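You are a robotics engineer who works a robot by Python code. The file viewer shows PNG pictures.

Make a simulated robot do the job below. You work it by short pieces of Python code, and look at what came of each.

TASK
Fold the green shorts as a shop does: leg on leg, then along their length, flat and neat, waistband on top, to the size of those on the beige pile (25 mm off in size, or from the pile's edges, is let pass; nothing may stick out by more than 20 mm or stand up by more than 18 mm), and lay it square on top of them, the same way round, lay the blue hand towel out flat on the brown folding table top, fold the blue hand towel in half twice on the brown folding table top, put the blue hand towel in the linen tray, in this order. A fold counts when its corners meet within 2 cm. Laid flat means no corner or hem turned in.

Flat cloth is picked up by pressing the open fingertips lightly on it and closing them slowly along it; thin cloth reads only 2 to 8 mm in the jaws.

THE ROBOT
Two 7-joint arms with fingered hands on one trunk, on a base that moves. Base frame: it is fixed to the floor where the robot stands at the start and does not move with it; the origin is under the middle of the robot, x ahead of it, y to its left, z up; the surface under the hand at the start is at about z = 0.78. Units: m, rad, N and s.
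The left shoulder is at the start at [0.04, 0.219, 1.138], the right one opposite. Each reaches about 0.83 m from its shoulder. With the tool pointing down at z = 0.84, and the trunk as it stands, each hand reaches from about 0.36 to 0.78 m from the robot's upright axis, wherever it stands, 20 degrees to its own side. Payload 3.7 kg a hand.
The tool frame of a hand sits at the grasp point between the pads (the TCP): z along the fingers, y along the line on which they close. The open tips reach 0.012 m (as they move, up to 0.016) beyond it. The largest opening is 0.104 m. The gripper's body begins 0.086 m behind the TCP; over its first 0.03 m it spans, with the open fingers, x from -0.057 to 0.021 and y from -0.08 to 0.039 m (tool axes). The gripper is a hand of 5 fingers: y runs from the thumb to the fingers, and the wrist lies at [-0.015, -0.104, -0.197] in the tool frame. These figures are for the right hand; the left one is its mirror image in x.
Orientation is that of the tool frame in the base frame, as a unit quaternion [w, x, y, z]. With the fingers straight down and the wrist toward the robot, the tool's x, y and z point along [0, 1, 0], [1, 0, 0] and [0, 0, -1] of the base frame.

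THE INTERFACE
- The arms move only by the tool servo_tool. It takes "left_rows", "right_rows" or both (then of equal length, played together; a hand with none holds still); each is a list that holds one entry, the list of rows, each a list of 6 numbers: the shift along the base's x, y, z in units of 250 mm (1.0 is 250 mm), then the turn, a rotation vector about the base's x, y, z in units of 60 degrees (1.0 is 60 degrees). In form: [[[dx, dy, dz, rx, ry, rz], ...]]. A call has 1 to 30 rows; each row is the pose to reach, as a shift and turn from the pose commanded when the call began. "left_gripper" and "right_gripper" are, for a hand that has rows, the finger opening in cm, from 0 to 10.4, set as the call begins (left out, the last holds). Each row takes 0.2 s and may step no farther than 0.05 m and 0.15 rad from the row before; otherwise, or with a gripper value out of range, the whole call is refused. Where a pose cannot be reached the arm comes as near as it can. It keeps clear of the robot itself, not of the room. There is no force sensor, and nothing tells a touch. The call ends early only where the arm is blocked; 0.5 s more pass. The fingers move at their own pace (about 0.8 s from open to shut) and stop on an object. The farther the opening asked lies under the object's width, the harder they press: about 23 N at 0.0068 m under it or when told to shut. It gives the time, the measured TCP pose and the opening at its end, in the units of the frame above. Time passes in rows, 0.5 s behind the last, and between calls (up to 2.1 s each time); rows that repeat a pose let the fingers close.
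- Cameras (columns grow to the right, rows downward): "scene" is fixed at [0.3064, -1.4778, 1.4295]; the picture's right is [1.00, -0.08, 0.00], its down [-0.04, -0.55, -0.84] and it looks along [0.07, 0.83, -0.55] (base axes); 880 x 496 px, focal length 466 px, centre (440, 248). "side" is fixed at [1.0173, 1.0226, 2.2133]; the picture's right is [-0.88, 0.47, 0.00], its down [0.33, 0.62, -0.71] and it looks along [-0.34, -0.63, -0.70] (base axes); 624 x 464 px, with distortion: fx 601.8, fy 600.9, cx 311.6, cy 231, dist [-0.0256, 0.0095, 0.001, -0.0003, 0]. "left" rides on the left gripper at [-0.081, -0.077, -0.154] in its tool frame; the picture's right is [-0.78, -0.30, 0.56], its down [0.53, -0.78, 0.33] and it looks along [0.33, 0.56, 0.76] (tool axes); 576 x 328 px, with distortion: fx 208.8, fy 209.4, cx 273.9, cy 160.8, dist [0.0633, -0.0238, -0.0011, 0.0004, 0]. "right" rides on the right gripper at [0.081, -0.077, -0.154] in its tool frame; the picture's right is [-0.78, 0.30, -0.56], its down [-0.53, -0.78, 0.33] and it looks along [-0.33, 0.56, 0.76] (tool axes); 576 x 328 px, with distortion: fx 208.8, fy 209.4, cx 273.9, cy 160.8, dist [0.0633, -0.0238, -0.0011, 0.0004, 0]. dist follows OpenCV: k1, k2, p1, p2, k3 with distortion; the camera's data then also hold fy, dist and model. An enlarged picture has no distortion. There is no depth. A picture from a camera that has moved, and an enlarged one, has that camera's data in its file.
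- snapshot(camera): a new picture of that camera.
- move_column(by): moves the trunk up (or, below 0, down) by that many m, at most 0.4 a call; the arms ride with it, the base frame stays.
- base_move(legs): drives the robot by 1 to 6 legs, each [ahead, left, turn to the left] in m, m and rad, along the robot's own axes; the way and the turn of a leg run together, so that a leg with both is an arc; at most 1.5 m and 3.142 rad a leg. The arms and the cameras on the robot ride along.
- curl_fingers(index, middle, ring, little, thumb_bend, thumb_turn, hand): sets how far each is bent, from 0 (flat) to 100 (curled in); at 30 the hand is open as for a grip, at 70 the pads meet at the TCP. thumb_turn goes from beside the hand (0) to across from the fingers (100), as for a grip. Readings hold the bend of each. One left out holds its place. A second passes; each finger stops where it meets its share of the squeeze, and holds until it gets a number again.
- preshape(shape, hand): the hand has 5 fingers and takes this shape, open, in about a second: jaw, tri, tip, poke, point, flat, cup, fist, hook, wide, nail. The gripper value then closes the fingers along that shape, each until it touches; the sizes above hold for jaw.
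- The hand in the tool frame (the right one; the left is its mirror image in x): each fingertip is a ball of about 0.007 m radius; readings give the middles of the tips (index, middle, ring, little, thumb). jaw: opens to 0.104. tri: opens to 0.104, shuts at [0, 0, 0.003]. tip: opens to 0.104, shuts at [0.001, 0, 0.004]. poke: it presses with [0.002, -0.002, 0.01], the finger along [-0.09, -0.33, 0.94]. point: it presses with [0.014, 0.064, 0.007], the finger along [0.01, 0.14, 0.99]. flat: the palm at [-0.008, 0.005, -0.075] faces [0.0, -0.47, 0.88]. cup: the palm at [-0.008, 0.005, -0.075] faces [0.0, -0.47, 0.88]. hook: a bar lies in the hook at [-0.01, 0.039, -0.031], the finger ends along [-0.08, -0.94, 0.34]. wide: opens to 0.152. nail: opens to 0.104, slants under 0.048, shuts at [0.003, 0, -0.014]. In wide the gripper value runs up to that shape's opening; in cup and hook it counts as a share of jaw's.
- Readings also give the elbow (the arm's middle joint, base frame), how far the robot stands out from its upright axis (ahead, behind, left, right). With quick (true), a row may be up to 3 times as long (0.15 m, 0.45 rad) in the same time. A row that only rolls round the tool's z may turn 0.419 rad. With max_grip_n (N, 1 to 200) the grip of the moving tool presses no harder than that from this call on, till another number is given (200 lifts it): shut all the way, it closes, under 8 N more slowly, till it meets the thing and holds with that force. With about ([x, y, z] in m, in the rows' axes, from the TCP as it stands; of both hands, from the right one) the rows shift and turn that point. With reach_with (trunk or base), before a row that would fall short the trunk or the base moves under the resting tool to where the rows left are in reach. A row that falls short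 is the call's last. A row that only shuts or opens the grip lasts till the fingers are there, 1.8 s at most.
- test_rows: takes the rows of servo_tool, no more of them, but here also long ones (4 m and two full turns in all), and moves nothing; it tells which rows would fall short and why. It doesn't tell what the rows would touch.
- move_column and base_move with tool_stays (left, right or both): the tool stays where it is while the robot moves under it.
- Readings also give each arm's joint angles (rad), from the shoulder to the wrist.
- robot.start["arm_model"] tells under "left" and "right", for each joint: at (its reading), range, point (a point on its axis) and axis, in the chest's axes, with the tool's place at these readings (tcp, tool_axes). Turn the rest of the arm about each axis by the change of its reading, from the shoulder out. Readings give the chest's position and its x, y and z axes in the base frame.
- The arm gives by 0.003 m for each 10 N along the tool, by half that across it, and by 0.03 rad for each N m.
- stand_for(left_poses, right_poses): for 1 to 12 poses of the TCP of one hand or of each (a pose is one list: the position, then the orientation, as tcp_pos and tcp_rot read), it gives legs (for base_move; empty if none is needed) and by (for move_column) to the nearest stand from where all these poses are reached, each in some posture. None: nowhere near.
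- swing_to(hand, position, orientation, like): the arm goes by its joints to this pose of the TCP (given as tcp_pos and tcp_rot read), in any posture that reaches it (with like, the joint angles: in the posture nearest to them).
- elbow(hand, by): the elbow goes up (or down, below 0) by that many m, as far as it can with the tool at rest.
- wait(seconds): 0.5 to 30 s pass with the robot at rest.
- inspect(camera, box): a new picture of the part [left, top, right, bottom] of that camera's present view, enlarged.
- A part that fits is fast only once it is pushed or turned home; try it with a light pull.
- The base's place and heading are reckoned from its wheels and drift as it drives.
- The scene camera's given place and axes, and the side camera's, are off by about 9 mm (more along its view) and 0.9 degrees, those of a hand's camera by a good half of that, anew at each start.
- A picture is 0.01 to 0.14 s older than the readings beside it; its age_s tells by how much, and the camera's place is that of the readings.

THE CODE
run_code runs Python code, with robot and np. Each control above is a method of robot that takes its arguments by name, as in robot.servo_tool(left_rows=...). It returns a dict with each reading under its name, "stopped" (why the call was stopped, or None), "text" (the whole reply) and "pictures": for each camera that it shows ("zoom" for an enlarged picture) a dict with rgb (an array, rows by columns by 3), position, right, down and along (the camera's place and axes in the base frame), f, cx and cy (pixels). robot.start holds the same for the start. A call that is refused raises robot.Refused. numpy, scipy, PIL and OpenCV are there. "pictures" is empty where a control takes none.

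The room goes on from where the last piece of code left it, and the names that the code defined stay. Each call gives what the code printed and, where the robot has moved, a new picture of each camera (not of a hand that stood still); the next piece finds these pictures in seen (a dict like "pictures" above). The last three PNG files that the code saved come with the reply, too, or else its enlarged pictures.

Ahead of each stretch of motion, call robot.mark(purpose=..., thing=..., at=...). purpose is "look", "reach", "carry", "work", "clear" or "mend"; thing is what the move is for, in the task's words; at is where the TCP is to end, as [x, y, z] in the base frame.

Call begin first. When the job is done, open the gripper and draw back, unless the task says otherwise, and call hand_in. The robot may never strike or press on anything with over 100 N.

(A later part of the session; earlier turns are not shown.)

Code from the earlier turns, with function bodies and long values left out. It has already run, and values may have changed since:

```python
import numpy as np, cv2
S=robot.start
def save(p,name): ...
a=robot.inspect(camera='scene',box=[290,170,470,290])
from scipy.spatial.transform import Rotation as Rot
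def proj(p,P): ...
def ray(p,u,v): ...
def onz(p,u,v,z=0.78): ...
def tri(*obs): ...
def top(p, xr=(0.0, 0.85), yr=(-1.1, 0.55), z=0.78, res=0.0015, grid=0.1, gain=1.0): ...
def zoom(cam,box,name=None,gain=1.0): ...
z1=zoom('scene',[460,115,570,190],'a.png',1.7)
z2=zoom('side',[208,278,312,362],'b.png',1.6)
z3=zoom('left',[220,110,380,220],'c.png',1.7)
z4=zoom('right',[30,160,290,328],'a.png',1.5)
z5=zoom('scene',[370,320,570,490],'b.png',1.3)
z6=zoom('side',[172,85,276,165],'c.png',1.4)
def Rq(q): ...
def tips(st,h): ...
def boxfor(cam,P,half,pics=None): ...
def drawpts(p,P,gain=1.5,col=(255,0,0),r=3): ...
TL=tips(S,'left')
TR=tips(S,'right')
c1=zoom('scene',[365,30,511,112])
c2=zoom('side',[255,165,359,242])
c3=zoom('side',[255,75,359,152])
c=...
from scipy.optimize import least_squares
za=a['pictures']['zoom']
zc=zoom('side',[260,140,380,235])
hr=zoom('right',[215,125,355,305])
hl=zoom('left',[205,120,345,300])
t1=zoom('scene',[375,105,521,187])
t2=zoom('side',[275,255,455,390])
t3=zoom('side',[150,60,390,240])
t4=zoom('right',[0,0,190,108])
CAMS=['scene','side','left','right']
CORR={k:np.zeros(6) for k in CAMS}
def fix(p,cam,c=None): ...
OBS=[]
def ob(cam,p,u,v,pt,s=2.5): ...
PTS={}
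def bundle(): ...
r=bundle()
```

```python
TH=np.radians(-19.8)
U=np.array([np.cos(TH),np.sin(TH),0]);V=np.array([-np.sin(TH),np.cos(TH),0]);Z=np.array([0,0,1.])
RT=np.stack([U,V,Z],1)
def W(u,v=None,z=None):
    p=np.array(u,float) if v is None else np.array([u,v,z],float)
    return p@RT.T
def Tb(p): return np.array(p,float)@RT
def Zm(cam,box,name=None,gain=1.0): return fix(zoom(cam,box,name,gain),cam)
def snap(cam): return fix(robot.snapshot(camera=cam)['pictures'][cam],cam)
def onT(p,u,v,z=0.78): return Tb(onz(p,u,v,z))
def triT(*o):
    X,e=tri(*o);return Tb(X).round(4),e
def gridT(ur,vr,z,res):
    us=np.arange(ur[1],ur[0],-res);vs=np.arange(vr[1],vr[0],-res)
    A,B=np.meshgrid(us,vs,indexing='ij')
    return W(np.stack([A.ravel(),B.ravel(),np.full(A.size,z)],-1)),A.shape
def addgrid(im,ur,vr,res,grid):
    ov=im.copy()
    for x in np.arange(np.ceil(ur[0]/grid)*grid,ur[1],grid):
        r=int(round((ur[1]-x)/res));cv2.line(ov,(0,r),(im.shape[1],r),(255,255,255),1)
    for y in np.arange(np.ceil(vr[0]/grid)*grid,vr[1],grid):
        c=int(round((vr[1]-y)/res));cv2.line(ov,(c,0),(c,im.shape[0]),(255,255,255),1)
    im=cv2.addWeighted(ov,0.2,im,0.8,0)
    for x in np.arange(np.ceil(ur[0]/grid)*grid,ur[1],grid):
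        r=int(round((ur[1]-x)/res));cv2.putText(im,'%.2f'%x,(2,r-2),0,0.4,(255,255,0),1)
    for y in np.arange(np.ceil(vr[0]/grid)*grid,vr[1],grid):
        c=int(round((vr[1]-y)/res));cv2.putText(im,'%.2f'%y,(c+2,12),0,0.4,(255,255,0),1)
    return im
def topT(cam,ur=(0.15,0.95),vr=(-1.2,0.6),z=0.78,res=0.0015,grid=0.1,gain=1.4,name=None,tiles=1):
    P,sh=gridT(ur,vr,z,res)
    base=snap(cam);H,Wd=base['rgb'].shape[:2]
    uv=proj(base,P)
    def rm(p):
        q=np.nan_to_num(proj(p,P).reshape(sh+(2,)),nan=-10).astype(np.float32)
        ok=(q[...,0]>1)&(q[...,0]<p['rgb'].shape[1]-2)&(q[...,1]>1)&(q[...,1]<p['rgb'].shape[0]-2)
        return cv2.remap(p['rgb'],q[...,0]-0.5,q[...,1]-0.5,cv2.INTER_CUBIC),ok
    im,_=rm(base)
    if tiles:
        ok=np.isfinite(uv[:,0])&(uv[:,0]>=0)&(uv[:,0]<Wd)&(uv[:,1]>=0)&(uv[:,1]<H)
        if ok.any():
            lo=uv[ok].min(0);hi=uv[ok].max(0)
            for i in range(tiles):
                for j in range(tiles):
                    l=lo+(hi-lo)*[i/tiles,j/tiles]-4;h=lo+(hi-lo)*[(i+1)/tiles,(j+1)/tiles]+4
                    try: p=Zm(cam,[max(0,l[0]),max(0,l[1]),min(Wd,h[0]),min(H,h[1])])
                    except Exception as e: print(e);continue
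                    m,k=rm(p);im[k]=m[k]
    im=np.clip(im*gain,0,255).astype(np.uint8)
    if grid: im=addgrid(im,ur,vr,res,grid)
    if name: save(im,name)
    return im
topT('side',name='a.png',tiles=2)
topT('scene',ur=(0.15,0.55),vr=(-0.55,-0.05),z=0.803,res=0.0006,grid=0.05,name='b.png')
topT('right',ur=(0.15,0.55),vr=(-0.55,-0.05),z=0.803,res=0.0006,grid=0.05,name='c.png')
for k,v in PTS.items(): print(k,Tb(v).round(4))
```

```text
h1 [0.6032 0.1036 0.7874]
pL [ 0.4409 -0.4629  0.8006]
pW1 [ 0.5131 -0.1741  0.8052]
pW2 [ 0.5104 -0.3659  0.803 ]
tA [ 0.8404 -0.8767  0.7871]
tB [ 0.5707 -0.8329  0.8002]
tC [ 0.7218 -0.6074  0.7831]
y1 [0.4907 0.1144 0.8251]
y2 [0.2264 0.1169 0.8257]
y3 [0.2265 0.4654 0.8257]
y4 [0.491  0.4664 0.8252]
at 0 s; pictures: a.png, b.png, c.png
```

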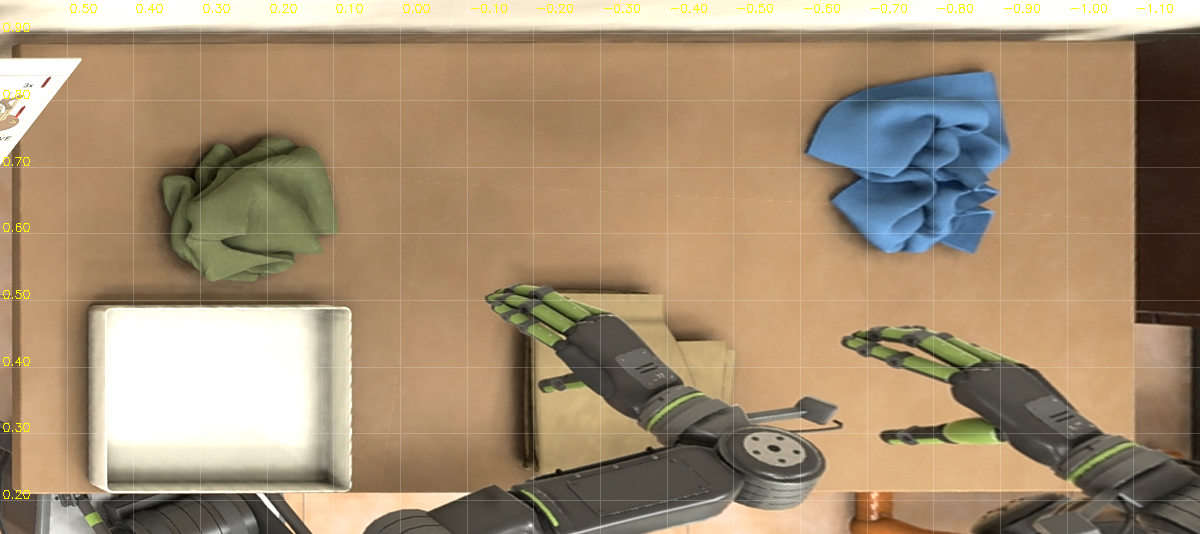

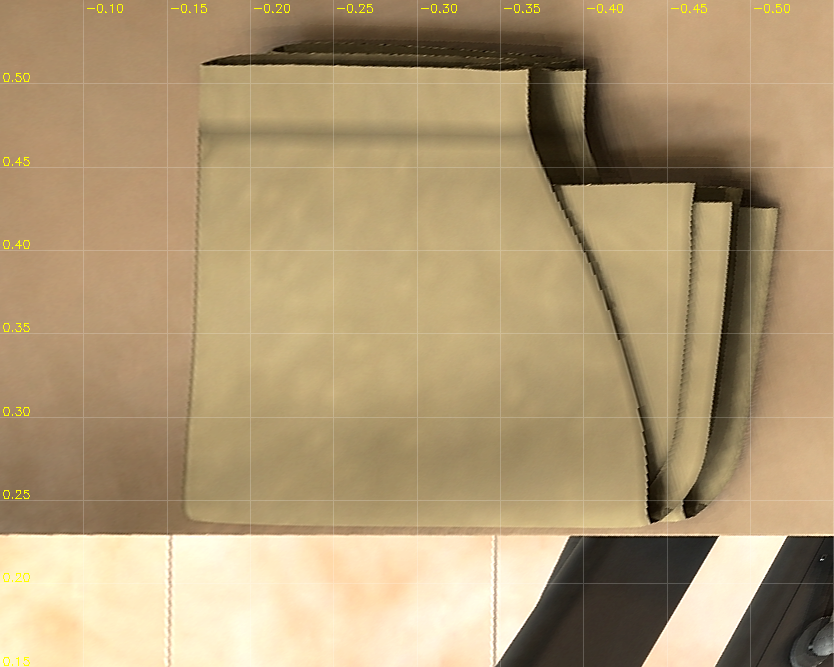

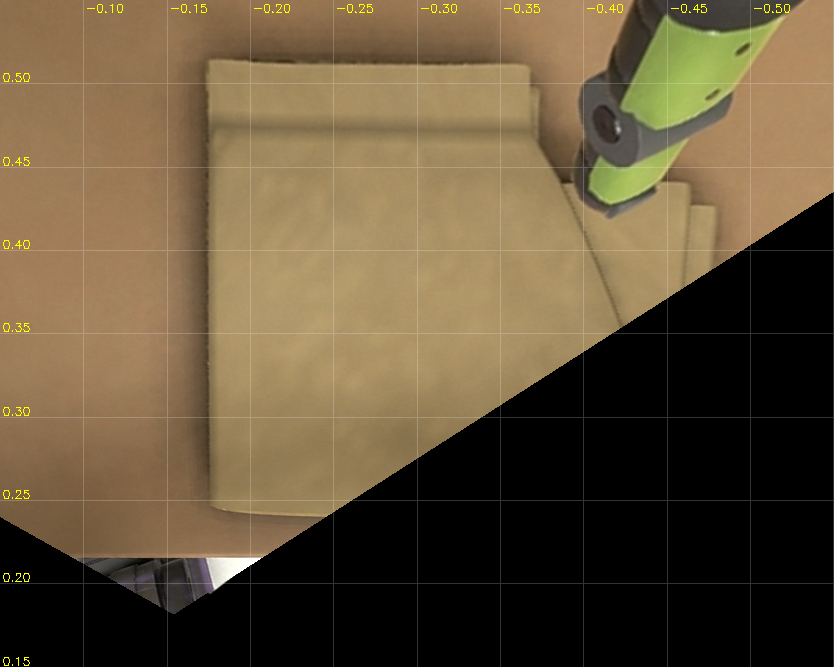

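```python
import time
AM=S['arm_model']
def fk(h,q,full=False):
    m=AM[h];R=np.eye(3);t=np.zeros(3);pts=[];axs=[]
    for i in range(7):
        a=np.array(m['axis'][i]);a=a/np.linalg.norm(a);p=np.array(m['point'][i])
        pts.append(R@p+t);axs.append(R@a)
        Ri=Rot.from_rotvec(a*(q[i]-m['at'][i])).as_matrix()
        t=R@(p-Ri@p)+t;R=R@Ri
    P=R@np.array(m['tcp'])+t;M=R@np.array(m['tool_axes']).T
    return (P,M,np.array(pts),np.array(axs)) if full else (P,M)
def ik(h,P,M,q0,it=60,margin=0.05):
    rg=np.array(AM[h]['range']);lo=rg[:,0]+margin;hi=rg[:,1]-margin;q=np.clip(np.array(q0,float),lo,hi)
    for _ in range(it):
        p,m,pts,axs=fk(h,q,True)
        e=np.concatenate([P-p,0.3*Rot.from_matrix(M@m.T).as_rotvec()])
        if np.linalg.norm(e)<3e-4: break
        J=np.vstack([np.cross(axs,p-pts).T,0.3*axs.T])
        act=np.ones(7)
        for _2 in range(3):
            Ja=J*act;dq=Ja.T@np.linalg.solve(Ja@Ja.T+1e-3*np.eye(6),e)
            bad=((q<=lo+1e-6)&(dq<0))|((q>=hi-1e-6)&(dq>0))
            if not bad.any(): break
            act[bad]=0
        q=np.clip(q+dq*min(1,0.4/(np.abs(dq).max()+1e-9)),lo,hi)
    return q,float(np.linalg.norm(e))
R0=np.array([[0,1,0],[1,0,0],[0,0,-1.]]).T
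def ori(yaw=0,pitch=0,roll=0):
    # in table frame: yaw of the thumb->fingers line (deg, left +); pitch>0: fingers point forward; roll about that line
    return Rot.from_euler('z',TH+np.radians(yaw))*Rot.from_euler('y',-np.radians(pitch))*Rot.from_euler('x',np.radians(roll))*Rot.from_matrix(R0)
def quat(R):
    q=R.as_quat();return [float(q[3]),float(q[0]),float(q[1]),float(q[2])]
def chest(bu,bv,zc,hd=0):
    return W(bu,bv,zc),Rot.from_euler('z',TH+np.radians(hd)).as_matrix()
QN={'left':[0.6,0.7,-0.6,1.5,-0.5,0.5,-0.5],'right':[0.6,0.7,0.6,1.5,0.5,-0.5,0.5]}
def reach(h,pT,R,b,q0=None):
    c,Rc=chest(*b)
    return ik(h,Rc.T@(W(pT)-c),Rc.T@R.as_matrix(),S[h+'_joint angles'] if q0 is None else q0)
for zc in (1.138,1.0):
  for yaw in (-90,-45,0,45,90,135):
    for pitch in (0,30):
        s=''
        for u in np.arange(0.2,0.95,0.05):
            q,e=reach('right',[u,-0.2,0.795],ori(yaw,pitch),(0,0,zc));s+='#' if e<0.002 else '.'
        print(zc,yaw,pitch,s)
```

```text
1.138 -90 0 ...............
1.138 -90 30 ...............
1.138 -45 0 ..###..........
1.138 -45 30 ########.......
1.138 0 0 ...#####.......
1.138 0 30 ...#########...
1.138 45 0 ..########.....
1.138 45 30 ###########....
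1.138 90 0 #########......
1.138 90 30 ########.......
1.138 135 0 #######........
1.138 135 30 #####..........
1.0 -90 0 ...............
1.0 -90 30 ...............
1.0 -45 0 ...###.........
1.0 -45 30 ...............
1.0 0 0 ....####.......
1.0 0 30 ......###......
1.0 45 0 ...#####.......
1.0 45 30 ...#######.....
1.0 90 0 .######........
1.0 90 30 #########......
1.0 135 0 ########.......
1.0 135 30 ######.........
at 0 s; pictures: none, as the robot has not moved
```

```python
rng=np.random.default_rng(0)
def ikm(h,pT,R,b,n=12):
    rg=np.array(AM[h]['range']);out=[]
    for k in range(n):
        q0=S[h+'_joint angles'] if k==0 else rng.uniform(rg[:,0]*0.8,rg[:,1]*0.8)
        q,e=reach(h,pT,R,b,q0)
        if e<0.002: out.append(q)
    return out
for h,v in (('right',-0.2),('left',0.2)):
  for u in (0.4,0.6,0.7):
    print(h,u)
    for q in ikm(h,[u,v,0.795],ori(0,0),(0,0,1.138),10): print('  ',q.round(2),fk(h,q,True)[2][3].round(2))
def rows_to(p0,R0_,poses):
    return [list(map(float,np.concatenate([(np.array(p)-p0)/0.25,(R*R0_.inv()).as_rotvec()/(np.pi/3)]))) for p,R in poses]
p0=np.array(S['right_tcp_pos']);Rr=Rq(S['right_tcp_rot'])
t=robot.test_rows(right_rows=[rows_to(p0,Rr,[(np.array([x,-0.2,0.795]),Rr) for x in (0.4,0.5,0.6,0.65,0.7,0.75,0.8)])])
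print(t)
```

```text
right 0.4
   [ 0.28  0.81 -0.65  2.26  0.34 -1.45  0.91] [ 0.12 -0.44 -0.21]
   [ 0.02 -0.32  0.18  2.26 -0.15 -1.59 -0.34] [ 0.06 -0.12 -0.3 ]
   [ 0.51  0.95 -0.94  2.26 -2.76  1.37 -2.02] [ 0.15 -0.47 -0.16]
   [ 0.68  1.01 -1.14  2.27 -2.73  1.33 -1.91] [ 0.16 -0.48 -0.14]
right 0.6
   [ 0.63  0.32 -0.41  1.47  0.29 -1.33  0.36] [ 0.23 -0.31 -0.23]
   [ 0.74  0.49 -0.69  1.47  0.46 -1.25  0.57] [ 0.24 -0.35 -0.2 ]
   [ 0.64 -0.35  0.44  1.46  2.81  1.32  2.76] [ 0.23 -0.12 -0.23]
   [ 0.56 -0.04  0.04  1.47 -0.03 -1.38 -0.04] [ 0.22 -0.21 -0.26]
right 0.7
   [ 1.6   0.27 -2.4   0.82  1.74 -0.46  0.72] [ 0.35 -0.29 -0.01]
   [ 1.52  0.33 -2.13  0.81 -1.64  0.57 -2.41] [ 0.34 -0.3  -0.03]
   [ 0.93  0.1  -0.26  0.82  0.19 -1.08  0.13] [ 0.3  -0.24 -0.17]
   [ 1.62 -0.24  2.52  0.81  1.26  0.41  2.46] [ 0.35 -0.15  0.  ]
   [ 1.21  0.38 -1.31  0.81  0.92 -0.86  0.56] [ 0.32 -0.32 -0.1 ]
   [ 1.59 -0.28  2.39  0.82  1.41  0.46  2.43] [ 0.35 -0.14 -0.01]
left 0.4
   [ 1.13  1.04 -1.66  2.27 -2.71  1.24 -1.67] [ 0.2   0.48 -0.08]
   [ 0.52  0.94 -0.95  2.27  0.38 -1.39  1.12] [ 0.15  0.47 -0.17]
   [ 0.    0.12 -0.09  2.27  0.04 -1.62  0.14] [ 0.06  0.26 -0.32]
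   [-0.    0.02 -0.03  2.27 -0.01 -1.62  0.04] [ 0.06  0.23 -0.32]
   [ 0.98  1.04 -1.48  2.27  0.43 -1.28  1.39] [ 0.19  0.48 -0.1 ]
   [ 0.02 -0.31  0.16  2.27 -0.16 -1.59 -0.32] [ 0.06  0.13 -0.3 ]
left 0.6
   [ 1.23  0.69 -1.53  1.47 -2.37  0.97 -2.12] [ 0.28  0.41 -0.08]
   [ 1.69  0.55 -2.28  1.47  0.96 -0.64  1.41] [0.32 0.38 0.02]
   [ 0.59 -0.23  0.26  1.47 -0.21 -1.36 -0.24] [ 0.23  0.15 -0.25]
   [ 0.64 -0.35  0.43  1.47  2.81  1.32  2.77] [ 0.23  0.12 -0.23]
   [ 1.81  0.44 -2.52  1.47 -2.16  0.51 -1.56] [0.33 0.35 0.05]
   [ 1.81  0.44 -2.52  1.47  0.98 -0.51  1.58] [0.33 0.35 0.05]
   [ 0.64 -0.35  0.43  1.47  2.81  1.32  2.77] [ 0.23  0.12 -0.23]
   [ 1.39  0.68 -1.77  1.47  0.84 -0.88  1.14] [ 0.29  0.4  -0.05]
left 0.7
   [ 1.28  0.38 -1.47  0.82 -2.13  0.81 -2.52] [ 0.33  0.32 -0.09]
   [ 0.95 -0.15  0.35  0.82 -0.27 -1.07 -0.16] [ 0.3   0.18 -0.17]
   [ 1.47  0.35 -1.98  0.82  1.37 -0.63  0.73] [ 0.34  0.31 -0.04]
   [ 0.94 -0.12  0.27  0.82 -0.21 -1.08 -0.12] [ 0.3   0.19 -0.17]
   [ 1.52  0.32 -2.14  0.81 -1.65  0.57 -2.4 ] [ 0.34  0.31 -0.03]
   [ 0.94  0.11 -0.29  0.82  0.2  -1.08  0.15] [ 0.3   0.25 -0.17]
   [ 0.94 -0.12  0.27  0.82 -0.22 -1.08 -0.13] [ 0.3   0.19 -0.17]
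{'stopped': None, 'text': 'right hand would fall short: row 6, 7 (row 6: the arm is stretched; short by 0.01 m and 0.0 rad; no clear posture reaches the last pose from here; it does with the base 0.1 m ahead and 0.0 to the left and the trunk moved by -0.15; with reach_with the robot looks for a place from which the rows are in reach)\nright fingertips at the last pose, as now bent (base frame): [[0.858, -0.193, 0.793], [0.859, -0.21, 0.792], [0.859, -0.227, 0.796], [0.857, -0.242, 0.815], [0.741, -0.199, 0.794]]', 'right hand would fall short': 'row 6, 7 (row 6: the arm is stretched; short by 0.01 m and 0.0 rad; no clear posture reaches the last pose from here; it does with the base 0.1 m ahead and 0.0 to the left and the trunk moved by -0.15; with reach_with the robot looks for a place from which the rows are in reach)', 'right fingertips at the last pose, as now bent (base frame)': [[0.858, -0.193, 0.793], [0.859, -0.21, 0.792], [0.859, -0.227, 0.796], [0.857, -0.242, 0.815], [0.741, -0.199, 0.794]], 'pictures': {}}
at 0 s; pictures: scene, side
```

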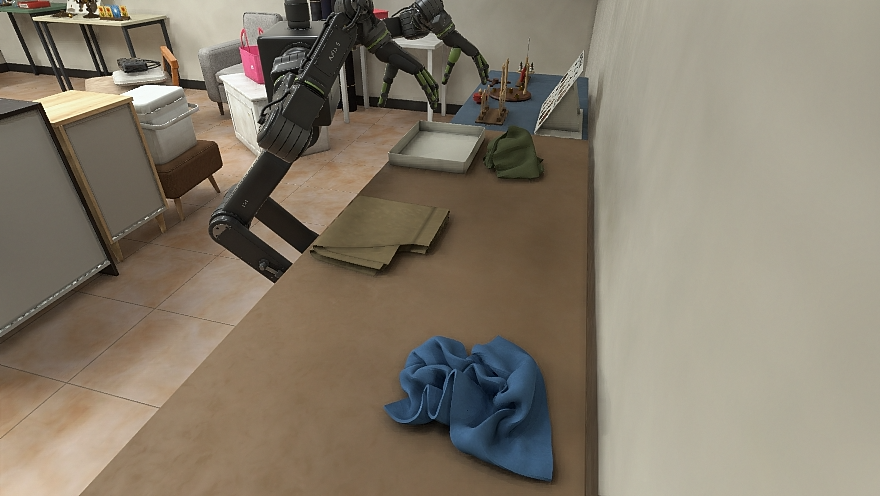

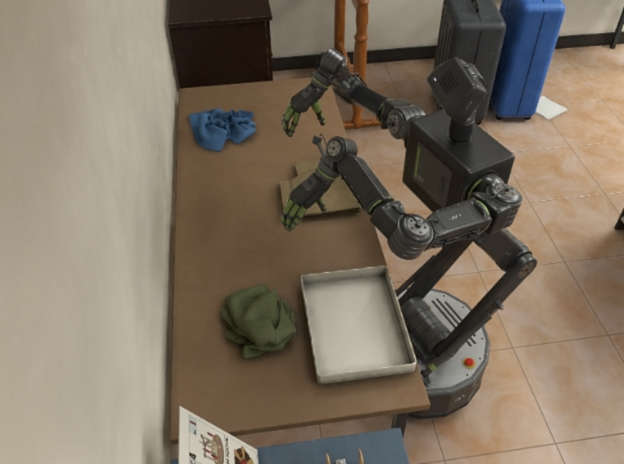

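```python
q1=Zm('side',[370,270,520,464],'a.png',1.4)
q2=Zm('side',[300,0,600,200],'b.png',1.2)
q3=Zm('scene',[150,0,470,330],'c.png',1.5)
sd=snap('side');sc=snap('scene')
for n,(u,v) in dict(rack1=(345,127),rack2=(392,125),rack3=(360,128),suit1=(490,122),suit2=(540,118),cab=(272,80),paper=(550,120)).items(): print(n,onT(sd,u,v,0).round(2))
print('leg',onT(sd,400,440,0.6),onT(sd,400,440,0.5))
print('base rim',[onT(sd,u,v,0.2).round(2) for u,v in [(489,350),(435,290),(440,400)]])
```

```text
rack1 [-0.01 -1.79  0.  ]
rack2 [-0.31 -1.76  0.  ]
rack3 [-0.1  -1.76  0.  ]
suit1 [-0.93 -1.7   0.  ]
suit2 [-1.27 -1.69  0.  ]
cab [ 0.39 -2.42  0.  ]
paper [-1.32 -1.66  0.  ]
leg [0.27438495 0.57120072 0.6       ] [0.25344859 0.52521781 0.5       ]
base rim [array([-0.25,  0.07,  0.2 ]), array([-0.12, -0.26,  0.2 ]), array([0.01, 0.26, 0.2 ])]
at 0 s; pictures: a.png, b.png, c.png
```

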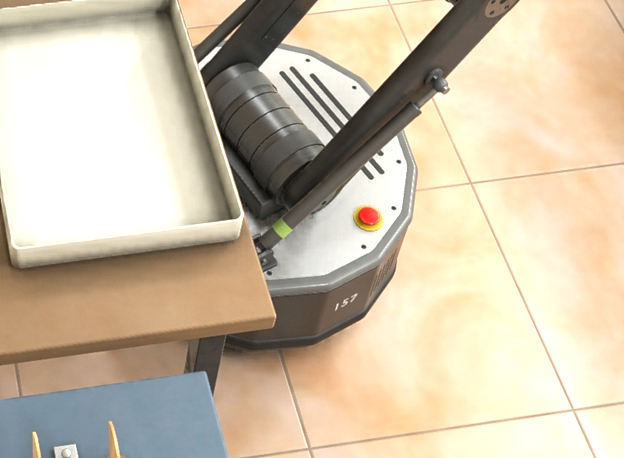

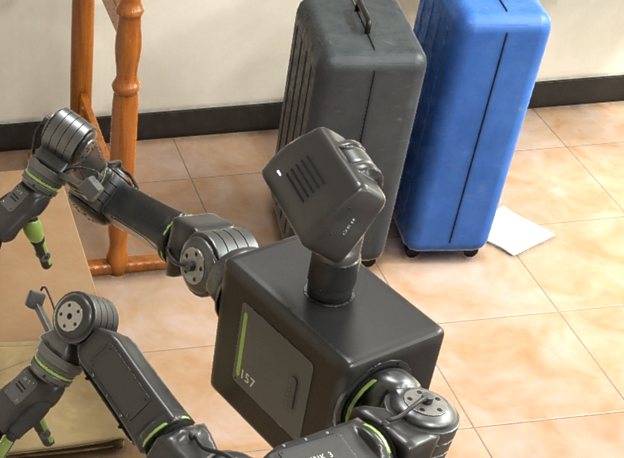

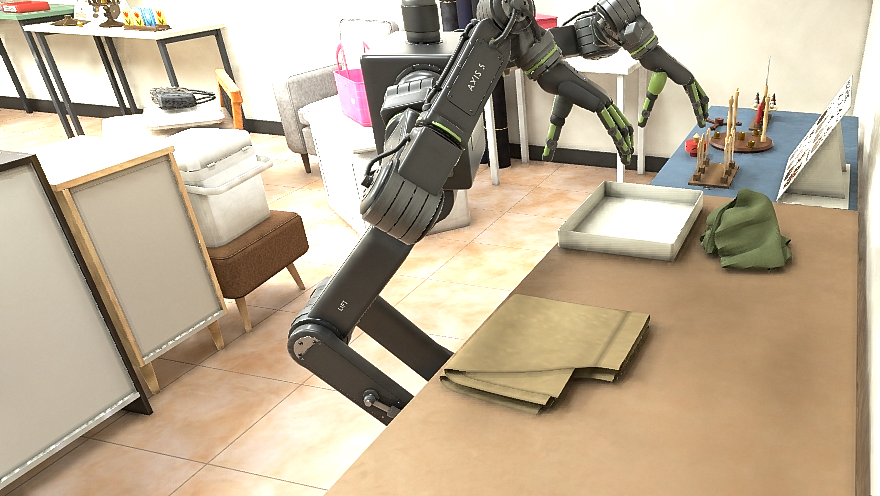

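```python
from scipy.spatial.transform import Slerp
from scipy.interpolate import CubicSpline,PchipInterpolator
ST=dict(S)
OD=np.zeros(3)  # odometry -> world: dx,dy,dtheta
def o2w(p): return Rot.from_euler('z',OD[2]).apply(np.array(p,float))+[OD[0],OD[1],0]
def w2o(p): return Rot.from_euler('z',-OD[2]).apply(np.array(p,float)-[OD[0],OD[1],0])
def Ro2w(R): return Rot.from_euler('z',OD[2])*R
def Rw2o(R): return Rot.from_euler('z',-OD[2])*R
_fix0=fix
def fixw(p,cam):
    q=_fix0(p,cam)
    if cam in('left','right'):
        q['position']=o2w(q['position'])
        for k in('right','down','along'): q[k]=Rot.from_euler('z',OD[2]).apply(q[k])
    return q
def Zm(cam,box,name=None,gain=1.0): return fixw(zoom(cam,box,name,gain),cam)
def snap(cam): return fixw(robot.snapshot(camera=cam)['pictures'][cam],cam)
CMD={}
def sync(hs=('left','right')):
    for h in hs: CMD[h]=(np.array(ST[h+'_tcp_pos']),Rq(ST[h+'_tcp_rot']))
sync()
def upd(r):
    for k,v in r.items():
        if k not in('pictures','text'): ST[k]=v
    if r.get('stopped'): print('STOPPED',r['stopped'])
    return r
def tcp(h): return Tb(o2w(ST[h+'_tcp_pos']))
def cmd(h): return Tb(o2w(CMD[h][0])),Ro2w(CMD[h][1])
def tipsT(h): return Tb(o2w(tips(ST,h)))
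def basepose():
    x,y,a=ST['robot x, y, heading'];p=Tb(o2w([x,y,0]));return p[0],p[1],np.degrees(a+OD[2]-TH)
def ypr(R):
    e=(Rot.from_euler('z',-TH)*R*Rot.from_matrix(R0).inv()).as_euler('ZYX',degrees=True);return np.array([e[0],-e[1],e[2]])
def show():
    print('t',ST['time_s'],'base',np.round(basepose(),3),'chest z',ST['chest position'][2])
    for h in('left','right'):
        print(h,tcp(h).round(4),ypr(Ro2w(Rq(ST[h+'_tcp_rot']))).round(1),'w',ST[h+'_width'],'q',np.round(ST[h+'_joint angles'],2),'elb',Tb(o2w(ST[h+'_elbow'])).round(2))
def mark(purpose,thing,at): robot.mark(purpose=purpose,thing=thing,at=[float(x) for x in w2o(W(at))])
def drive(u,v,hd=0,**kw):
    bu,bv,h0=basepose();d=Rot.from_euler('z',-np.radians(h0)).apply([u-bu,v-bv,0])[:2];a=np.radians(hd-h0)
    if abs(a)>1e-3:
        Vm=np.array([[np.sin(a),-(1-np.cos(a))],[1-np.cos(a),np.sin(a)]])/a;d=np.linalg.solve(Vm,d)
    r=upd(robot.base_move(legs=[[float(d[0]),float(d[1]),float(a)]],**kw));sync();return r
def dense(start,wps,n=400):
    P=np.array([start[0]]+[np.array(w[0],float) for w in wps]);Rs=[start[1]]
    for w in wps: Rs.append(w[1] if w[1] is not None else Rs[-1])
    return P,Rs
def plan(paths,step=0.04,rstep=0.13,ease=True,n=None):
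    # paths: hand -> list of (pT,R); equal waypoint counts are passed together
    D={h:dense(cmd(h),w) for h,w in paths.items()}
    m=len(next(iter(D.values()))[0]);assert all(len(d[0])==m for d in D.values())
    st=np.broadcast_to(step,(m-1,))
    seg=np.array([max(max(np.linalg.norm(P[i+1]-P[i])/st[i],(Rs[i+1]*Rs[i].inv()).magnitude()/rstep) for P,Rs in D.values()) for i in range(m-1)])+1e-3
    s=np.concatenate([[0],np.cumsum(seg)])
    N=n or int(np.ceil(s[-1]+(1.5 if ease else 0)))
    while True:
        w=np.ones(N)
        if ease and N>3: w[0]=w[-1]=0.45;w[1]=min(w[1],0.85);w[-2]=min(w[-2],0.8)
        t=np.clip(np.cumsum(w)/w.sum()*s[-1],0,s[-1])
        out={};ok=True
        for h,(P,Rs) in D.items():
            pp=PchipInterpolator(s,P)(t) if m>2 else P[0]+np.outer(t/s[-1],P[1]-P[0])
            rr=Slerp(s,Rot.from_quat([r.as_quat() for r in Rs]))(t)
            out[h]=[(pp[i],rr[i]) for i in range(N)]
            a=np.vstack([P[0],pp]);rl=[Rs[0]]+[rr[i] for i in range(N)]
            if np.linalg.norm(np.diff(a,axis=0),axis=1).max()>0.049 or max((rl[i+1]*rl[i].inv()).magnitude() for i in range(N))>0.147: ok=False
        if ok: return out
        N+=1
def torows(h,poses): return rows_to(CMD[h][0],CMD[h][1],[(w2o(W(p)),Rw2o(R)) for p,R in poses])
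def test(pl):
    N=len(next(iter(pl.values())));idx=np.unique(np.linspace(0,N-1,min(N,30)).round().astype(int))
    t=robot.test_rows(**{h+'_rows':[torows(h,[p[i] for i in idx])] for h,p in pl.items()})
    txt=[l for l in t['text'].split('\n') if 'fingertips' not in l]
    print(N,'rows;',txt);return not any('fall short' in k for k in t)
def play(pl,grip={},**kw):
    N=len(next(iter(pl.values())));k=int(np.ceil(N/30));cuts=np.linspace(0,N,k+1).round().astype(int)
    for a,b in zip(cuts[:-1],cuts[1:]):
        args={h+'_rows':[torows(h,p[a:b])] for h,p in pl.items()}
        if a==0: args.update({h+'_gripper':float(g) for h,g in grip.items()})
        r=upd(robot.servo_tool(**args,**kw))
        for h,p in pl.items(): CMD[h]=(w2o(W(p[b-1][0])),Rw2o(p[b-1][1]))
        bad=[h for h in pl if np.linalg.norm(np.array(ST[h+'_tcp_pos'])-CMD[h][0])>0.012]
        if r.get('stopped') or bad:
            print('OFF',bad,r['text'][:600]);sync(tuple(pl));raise RuntimeError('move fell short')
    return r
def go(paths,grip={},step=0.04,rstep=0.13,ease=True,n=None,check=True,**kw):
    pl=plan(paths,step,rstep,ease,n)
    if check and not test(pl): raise RuntimeError('not in reach')
    return play(pl,grip,**kw)
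def grip(g,n=1,**kw):
    return play({h:[cmd(h)]*n for h in g},g,**kw)
def swing(h,pT,R,like=None):
    kw={} if like is None else dict(like=[float(x) for x in like])
    r=upd(robot.swing_to(hand=h,position=[float(x) for x in w2o(W(pT))],orientation=quat(Rw2o(R)),**kw));sync((h,));return r
QNAT=[0.8,0.5,-0.8,1.4,0.5,-1.2,0.6]
b=(0.07,-0.14,1.138)
for h,p,R in [('right',[0.69,-0.71,0.80],ori(-15,10)),('right',[0.72,-0.05,0.84],ori(20,15)),('left',[0.76,0.24,0.80],ori(0,0)),('left',[0.62,0.25,1.02],ori(0,0))]:
    q,e=reach(h,p,R,b,QNAT);print(h,p,q.round(2),round(e,4))
mark('reach','blue hand towel',[0.69,-0.71,0.81])
r=drive(0.07,-0.14,0);print(r['text']);show()
```

```text
right [0.69, -0.71, 0.8] [ 0.84  0.86 -0.6   0.79  1.03 -0.68 -0.03] 0.0001
right [0.72, -0.05, 0.84] [ 0.99 -0.05 -0.98  1.05  0.27 -0.93  0.63] 0.0001
left [0.76, 0.24, 0.8] [ 1.07  0.52 -0.72  0.65  0.89 -0.9  -0.06] 0.0002
left [0.62, 0.25, 1.02] [ 1.04  0.97 -0.5   1.6   1.01 -1.56  0.3 ] 0.0001
time_s: 1.9
left_tcp_pos: [0.4635, -0.3702, 1.0763]
left_tcp_rot: [-0.002, 0.818, 0.575, 0.0]
left_width: 0.1036
left_shape: jaw
left_bend: [30.0, 30.0, 30.0, 30.0, 30.0, 97.0]
left_fingertips: [[-0.0066, 0.0581, 0.003], [0.0104, 0.0596, 0.0033], [0.0277, 0.0597, -0.0004], [0.0427, 0.057, -0.0182], [-0.0002, -0.0583, 0.0019]]
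left_joint angles: [1.728, 0.14, -1.304, 1.621, -2.053, 1.765, -1.773]
left_elbow: [0.4357, -0.0419, 1.1921]
right_tcp_pos: [0.19, -0.6189, 1.1094]
right_tcp_rot: [-0.004, 0.818, 0.576, 0.001]
right_width: 0.1038
right_shape: jaw
right_bend: [30.0, 30.0, 30.0, 30.0, 30.0, 97.0]
right_fingertips: [[0.0054, 0.0573, 0.0025], [-0.0112, 0.0588, 0.0039], [-0.0278, 0.0593, -0.0006], [-0.0426, 0.0568, -0.0185], [0.0002, -0.059, 0.0018]]
right_joint angles: [0.195, 1.386, 0.689, 2.265, 1.59, -1.855, 0.599]
right_elbow: [-0.0947, -0.6772, 1.0943]
trunk travel left (down, up): [-0.375, 0.096]
robot x, y, heading: [0.0219, -0.1529, -0.348]
stands out: [0.566, 0.36, 0.301, 0.608]
chest position: [0.0222, -0.1588, 1.1367]
chest axes: [[0.9416, -0.3366, -0.0016], [0.3366, 0.9416, 0.0035], [0.0003, -0.0038, 1.0]]
t 1.9 base [ 0.072 -0.136 -0.139] chest z 1.1367
left [ 0.5615 -0.1913  1.0763] [ 0.  -0.2  0.1] w 0.1036 q [ 1.73  0.14 -1.3   1.62 -2.05  1.76 -1.77] elb [0.42 0.11 1.19]
right [ 0.3884 -0.518   1.1094] [ 0.1 -0.3  0.4] w 0.1038 q [ 0.2   1.39  0.69  2.26  1.59 -1.86  0.6 ] elb [ 0.14 -0.67  1.09]
at 2 s; pictures: scene, right, left, side
```

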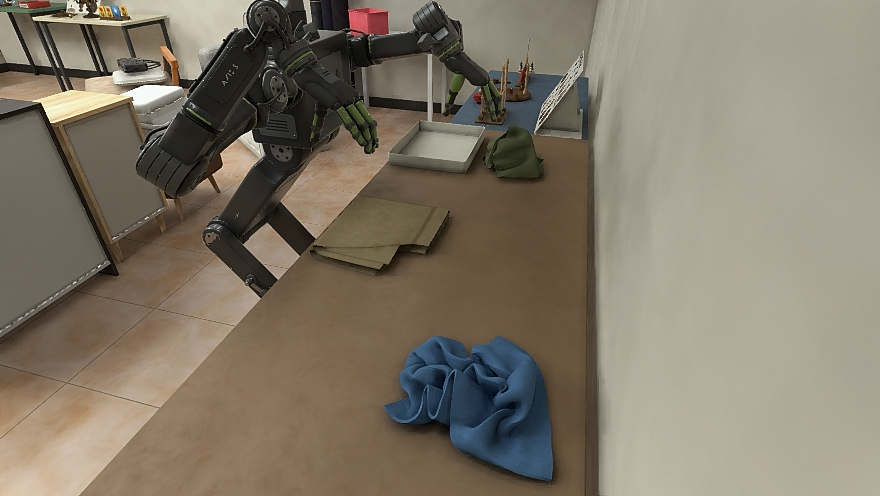

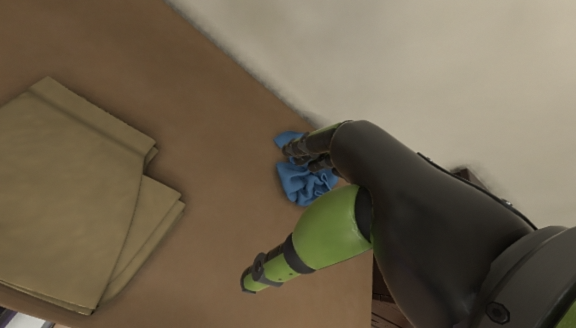

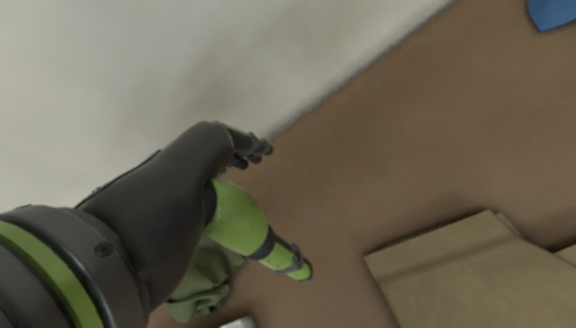

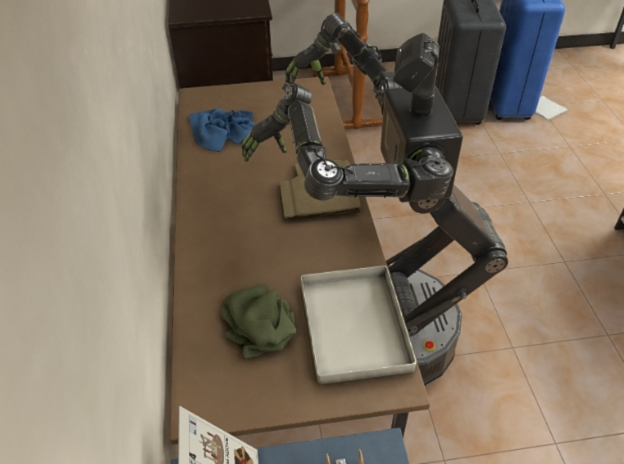

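```python
def fkT(h,q):
    p,m,pts,_=fk(h,q,True);c=np.array(ST['chest position']);A=np.array(ST['chest axes']).T
    return Tb(o2w(c+A@p)),Tb(o2w(c+pts@A.T))
bb=(basepose()[0],basepose()[1],1.137)
qt,e=reach('left',[0.60,0.24,1.0],ori(0,0),bb,QNAT);print(qt.round(2),e)
q0=np.array(ST['left_joint angles'])
for t in np.linspace(0,1,9): print(fkT('left',q0+(qt-q0)*t)[0].round(2))
z5c=_fix0(z5,'scene');z6c=_fix0(z6,'side')
print('peak edge',triT((z5c,398,145),(z6c,356,141)))
print('crease C',triT((z5c,445,88),(z6c,333,266)))
print('ridge D',triT((z5c,345,50),(z6c,420,255)))
print('bump',triT((z5c,450,128),(z6c,335,222)))
topT('side',ur=(0.5,0.92),vr=(-1.0,-0.5),z=0.815,res=0.0006,grid=0.05,name='a.png')
topT('scene',ur=(0.5,0.92),vr=(-1.0,-0.5),z=0.815,res=0.0006,grid=0.05,name='b.png')
topT('right',ur=(0.15,0.55),vr=(-0.55,-0.05),z=0.803,res=0.0006,grid=0.05,name='c.png')
```

```text
[ 0.93  1.02 -0.48  1.74  1.02 -1.54  0.39] 0.00012139781749767825
[ 0.56 -0.19  1.08]
[ 0.51 -0.26  1.1 ]
[ 0.5  -0.28  1.2 ]
[ 0.55 -0.23  1.31]
[ 0.64 -0.1   1.37]
[0.73 0.04 1.32]
[0.75 0.16 1.21]
[0.71 0.22 1.08]
[0.6  0.24 1.  ]
peak edge (array([ 0.6671, -0.7776,  0.8564]), [0.0067, 0.0067])
crease C (array([ 0.6842, -0.6893,  0.8151]), [0.0008, 0.0008])
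ridge D (array([ 0.6209, -0.6823,  0.8232]), [0.0031, 0.0031])
bump (array([ 0.6875, -0.7283,  0.8238]), [0.0066, 0.0066])
at 2 s; pictures: a.png, b.png, c.png
```

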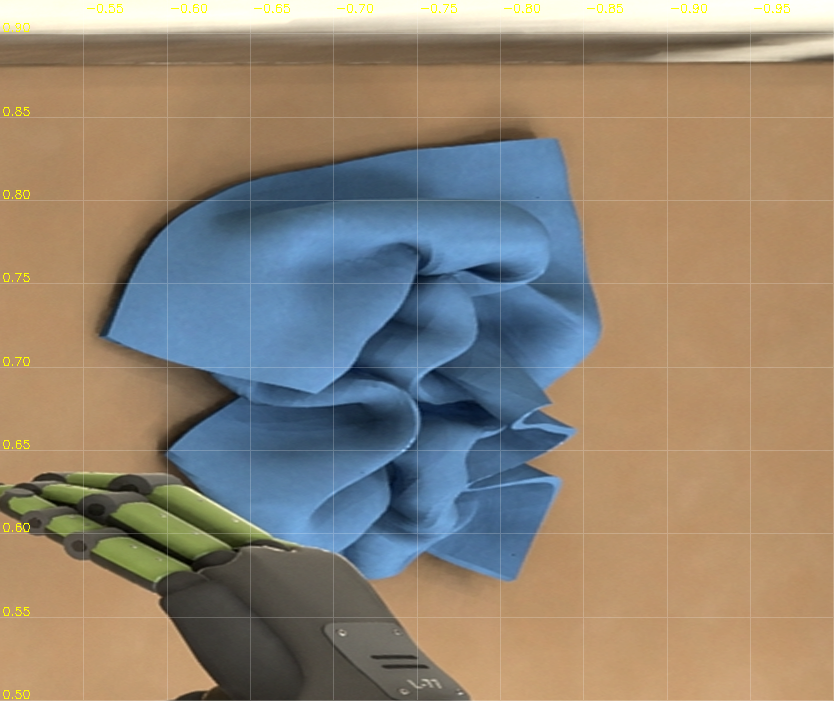

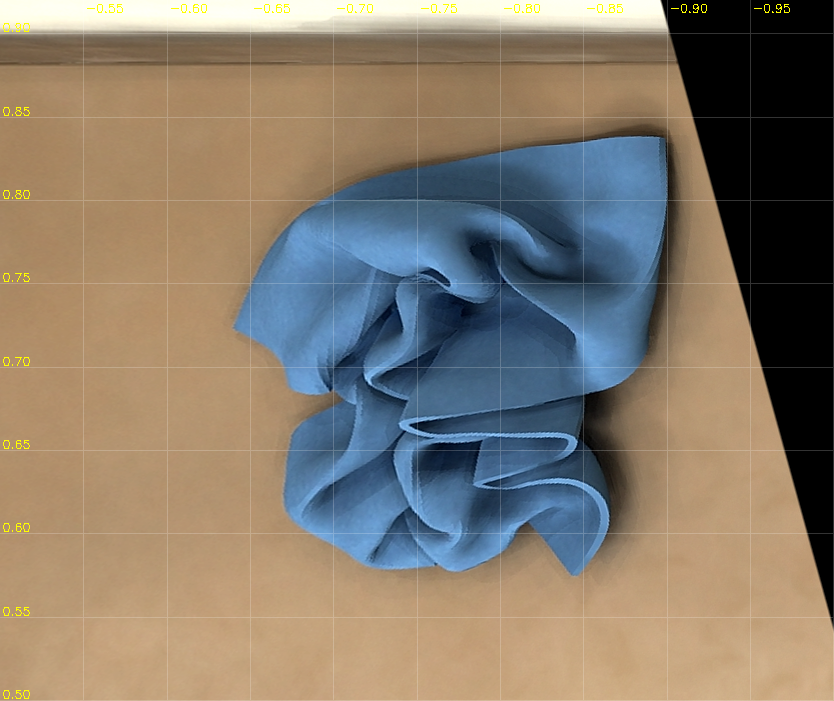

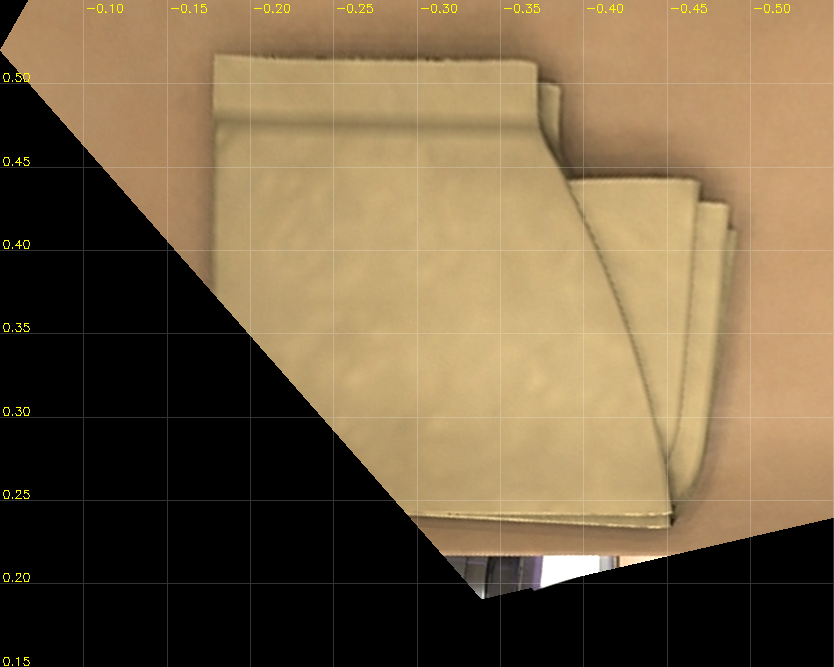

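```python
mark('reach','green shorts',[0.60,0.24,1.0])
swing('left',[0.60,0.24,1.0],ori(0,0),like=qt)
mark('reach','blue hand towel',[0.69,-0.705,0.80])
Rg=ori(-12,8)
go({'right':[([0.62,-0.68,0.95],Rg),([0.685,-0.705,0.86],Rg),([0.69,-0.705,0.801],Rg)]},step=[0.045,0.04,0.025])
show();print(tipsT('right').round(3))
```

```text
14 rows; ['every row is in reach']
t 11.8 base [ 0.072 -0.136 -0.139] chest z 1.1387
left [0.6002 0.2406 0.9998] [ 0.1 -0.1 -0.1] w 0.1039 q [ 0.92  1.03 -0.46  1.74  1.03 -1.53  0.38] elb [0.26 0.35 1.05]
right [ 0.6919 -0.702   0.8043] [-12.    7.8  -0.3] w 0.1038 q [ 0.79  0.8  -0.33  0.8   0.91 -0.82 -0.18] elb [ 0.29 -0.58  0.99]
[[ 0.75  -0.708  0.809]
 [ 0.747 -0.725  0.809]
 [ 0.743 -0.741  0.813]
 [ 0.736 -0.755  0.831]
 [ 0.634 -0.691  0.795]]
at 12 s; pictures: scene, right, left, side
```

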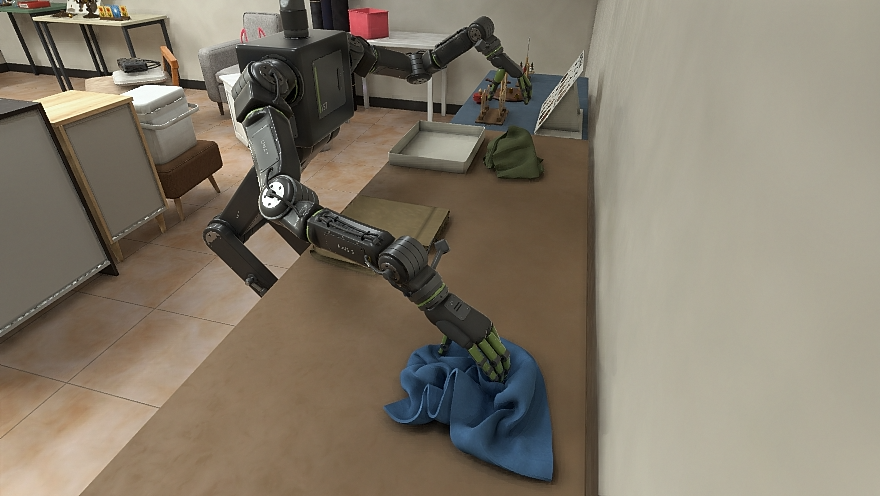

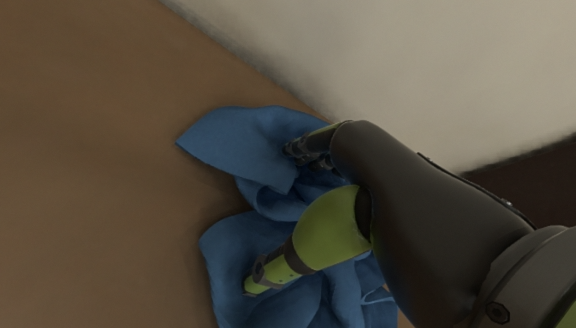

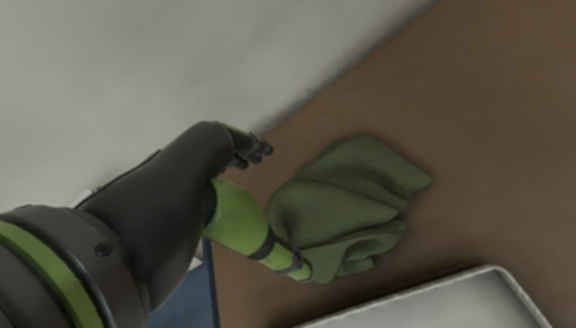

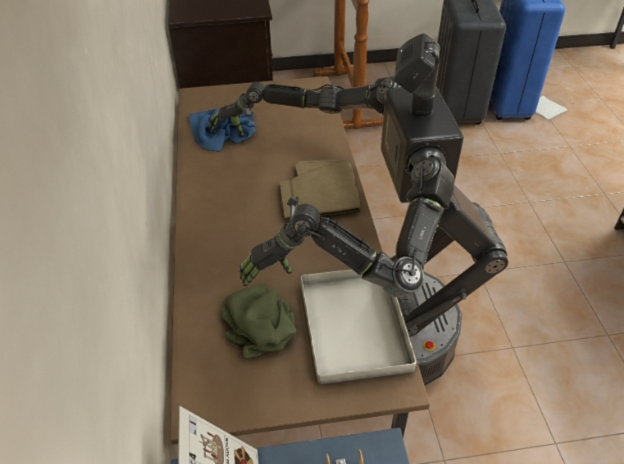

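```python
grip({'right':0},n=1)
show()
mark('carry','blue hand towel',[0.72,-0.04,0.83])
go({'right':[([0.695,-0.69,0.86],Rg),([0.705,-0.60,0.90],ori(-8,10))]},step=0.03)
show()
```

```text
t 12.6 base [ 0.072 -0.136 -0.139] chest z 1.1387
left [0.6003 0.2405 0.9997] [ 0.1 -0.1 -0.1] w 0.1039 q [ 0.92  1.03 -0.46  1.74  1.03 -1.53  0.38] elb [0.26 0.35 1.05]
right [ 0.691  -0.7017  0.8028] [-12.    7.7  -0.3] w 0.0855 q [ 0.79  0.8  -0.34  0.8   0.91 -0.82 -0.18] elb [ 0.29 -0.58  0.99]
7 rows; ['every row is in reach']
t 15.6 base [ 0.072 -0.136 -0.139] chest z 1.1385
left [0.6007 0.2405 0.9994] [ 0.1 -0.   0. ] w 0.1039 q [ 0.92  1.03 -0.46  1.74  1.03 -1.53  0.38] elb [0.26 0.35 1.05]
right [ 0.7039 -0.5972  0.9008] [-8.4 10.  -0.1] w 0.0057 q [ 0.78  0.82 -0.36  1.29  0.74 -1.09  0.19] elb [ 0.29 -0.58  1.  ]
at 16 s; pictures: scene, right, side
```

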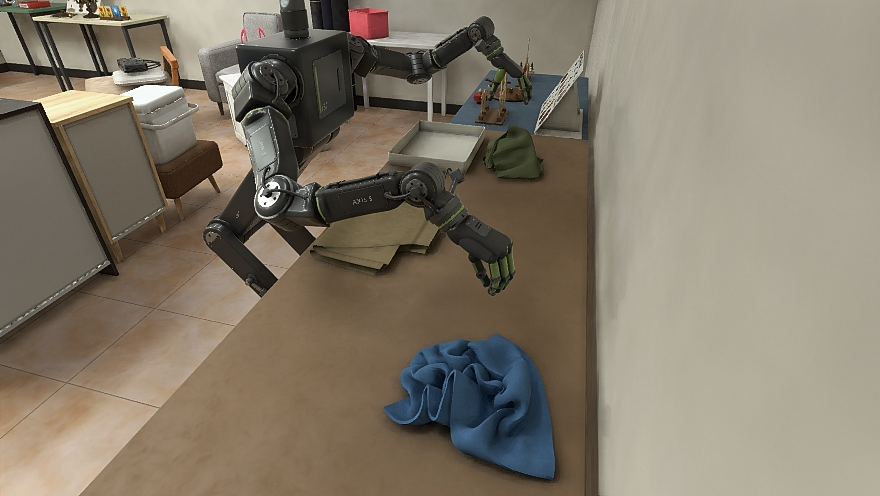

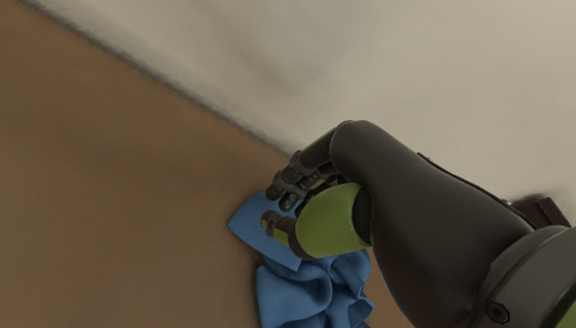

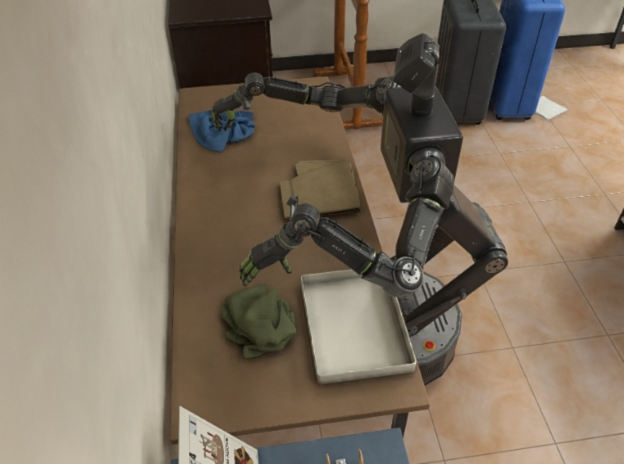

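```python
r=robot.snapshot(camera='right');print(r['text'])
print(ST['right_bend'],ST['right_fingertips'])
Zm('scene',[370,320,570,490],'a.png',1.3)
Zm('right',[200,130,400,328],'b.png',1.6)
topT('right',ur=(0.5,0.92),vr=(-1.0,-0.5),z=0.80,res=0.0006,grid=0.05,name='c.png',gain=1.8)
```

```text
taken
[70.0, 70.0, 71.0, 70.0, 65.0, 100.0] [[0.0054, 0.0067, 0.0037], [-0.0116, 0.0043, 0.0044], [-0.0272, 0.0041, 0.0003], [-0.0427, 0.0078, -0.012], [-0.0003, -0.0137, 0.0027]]
at 16 s; pictures: a.png, b.png, c.png
```

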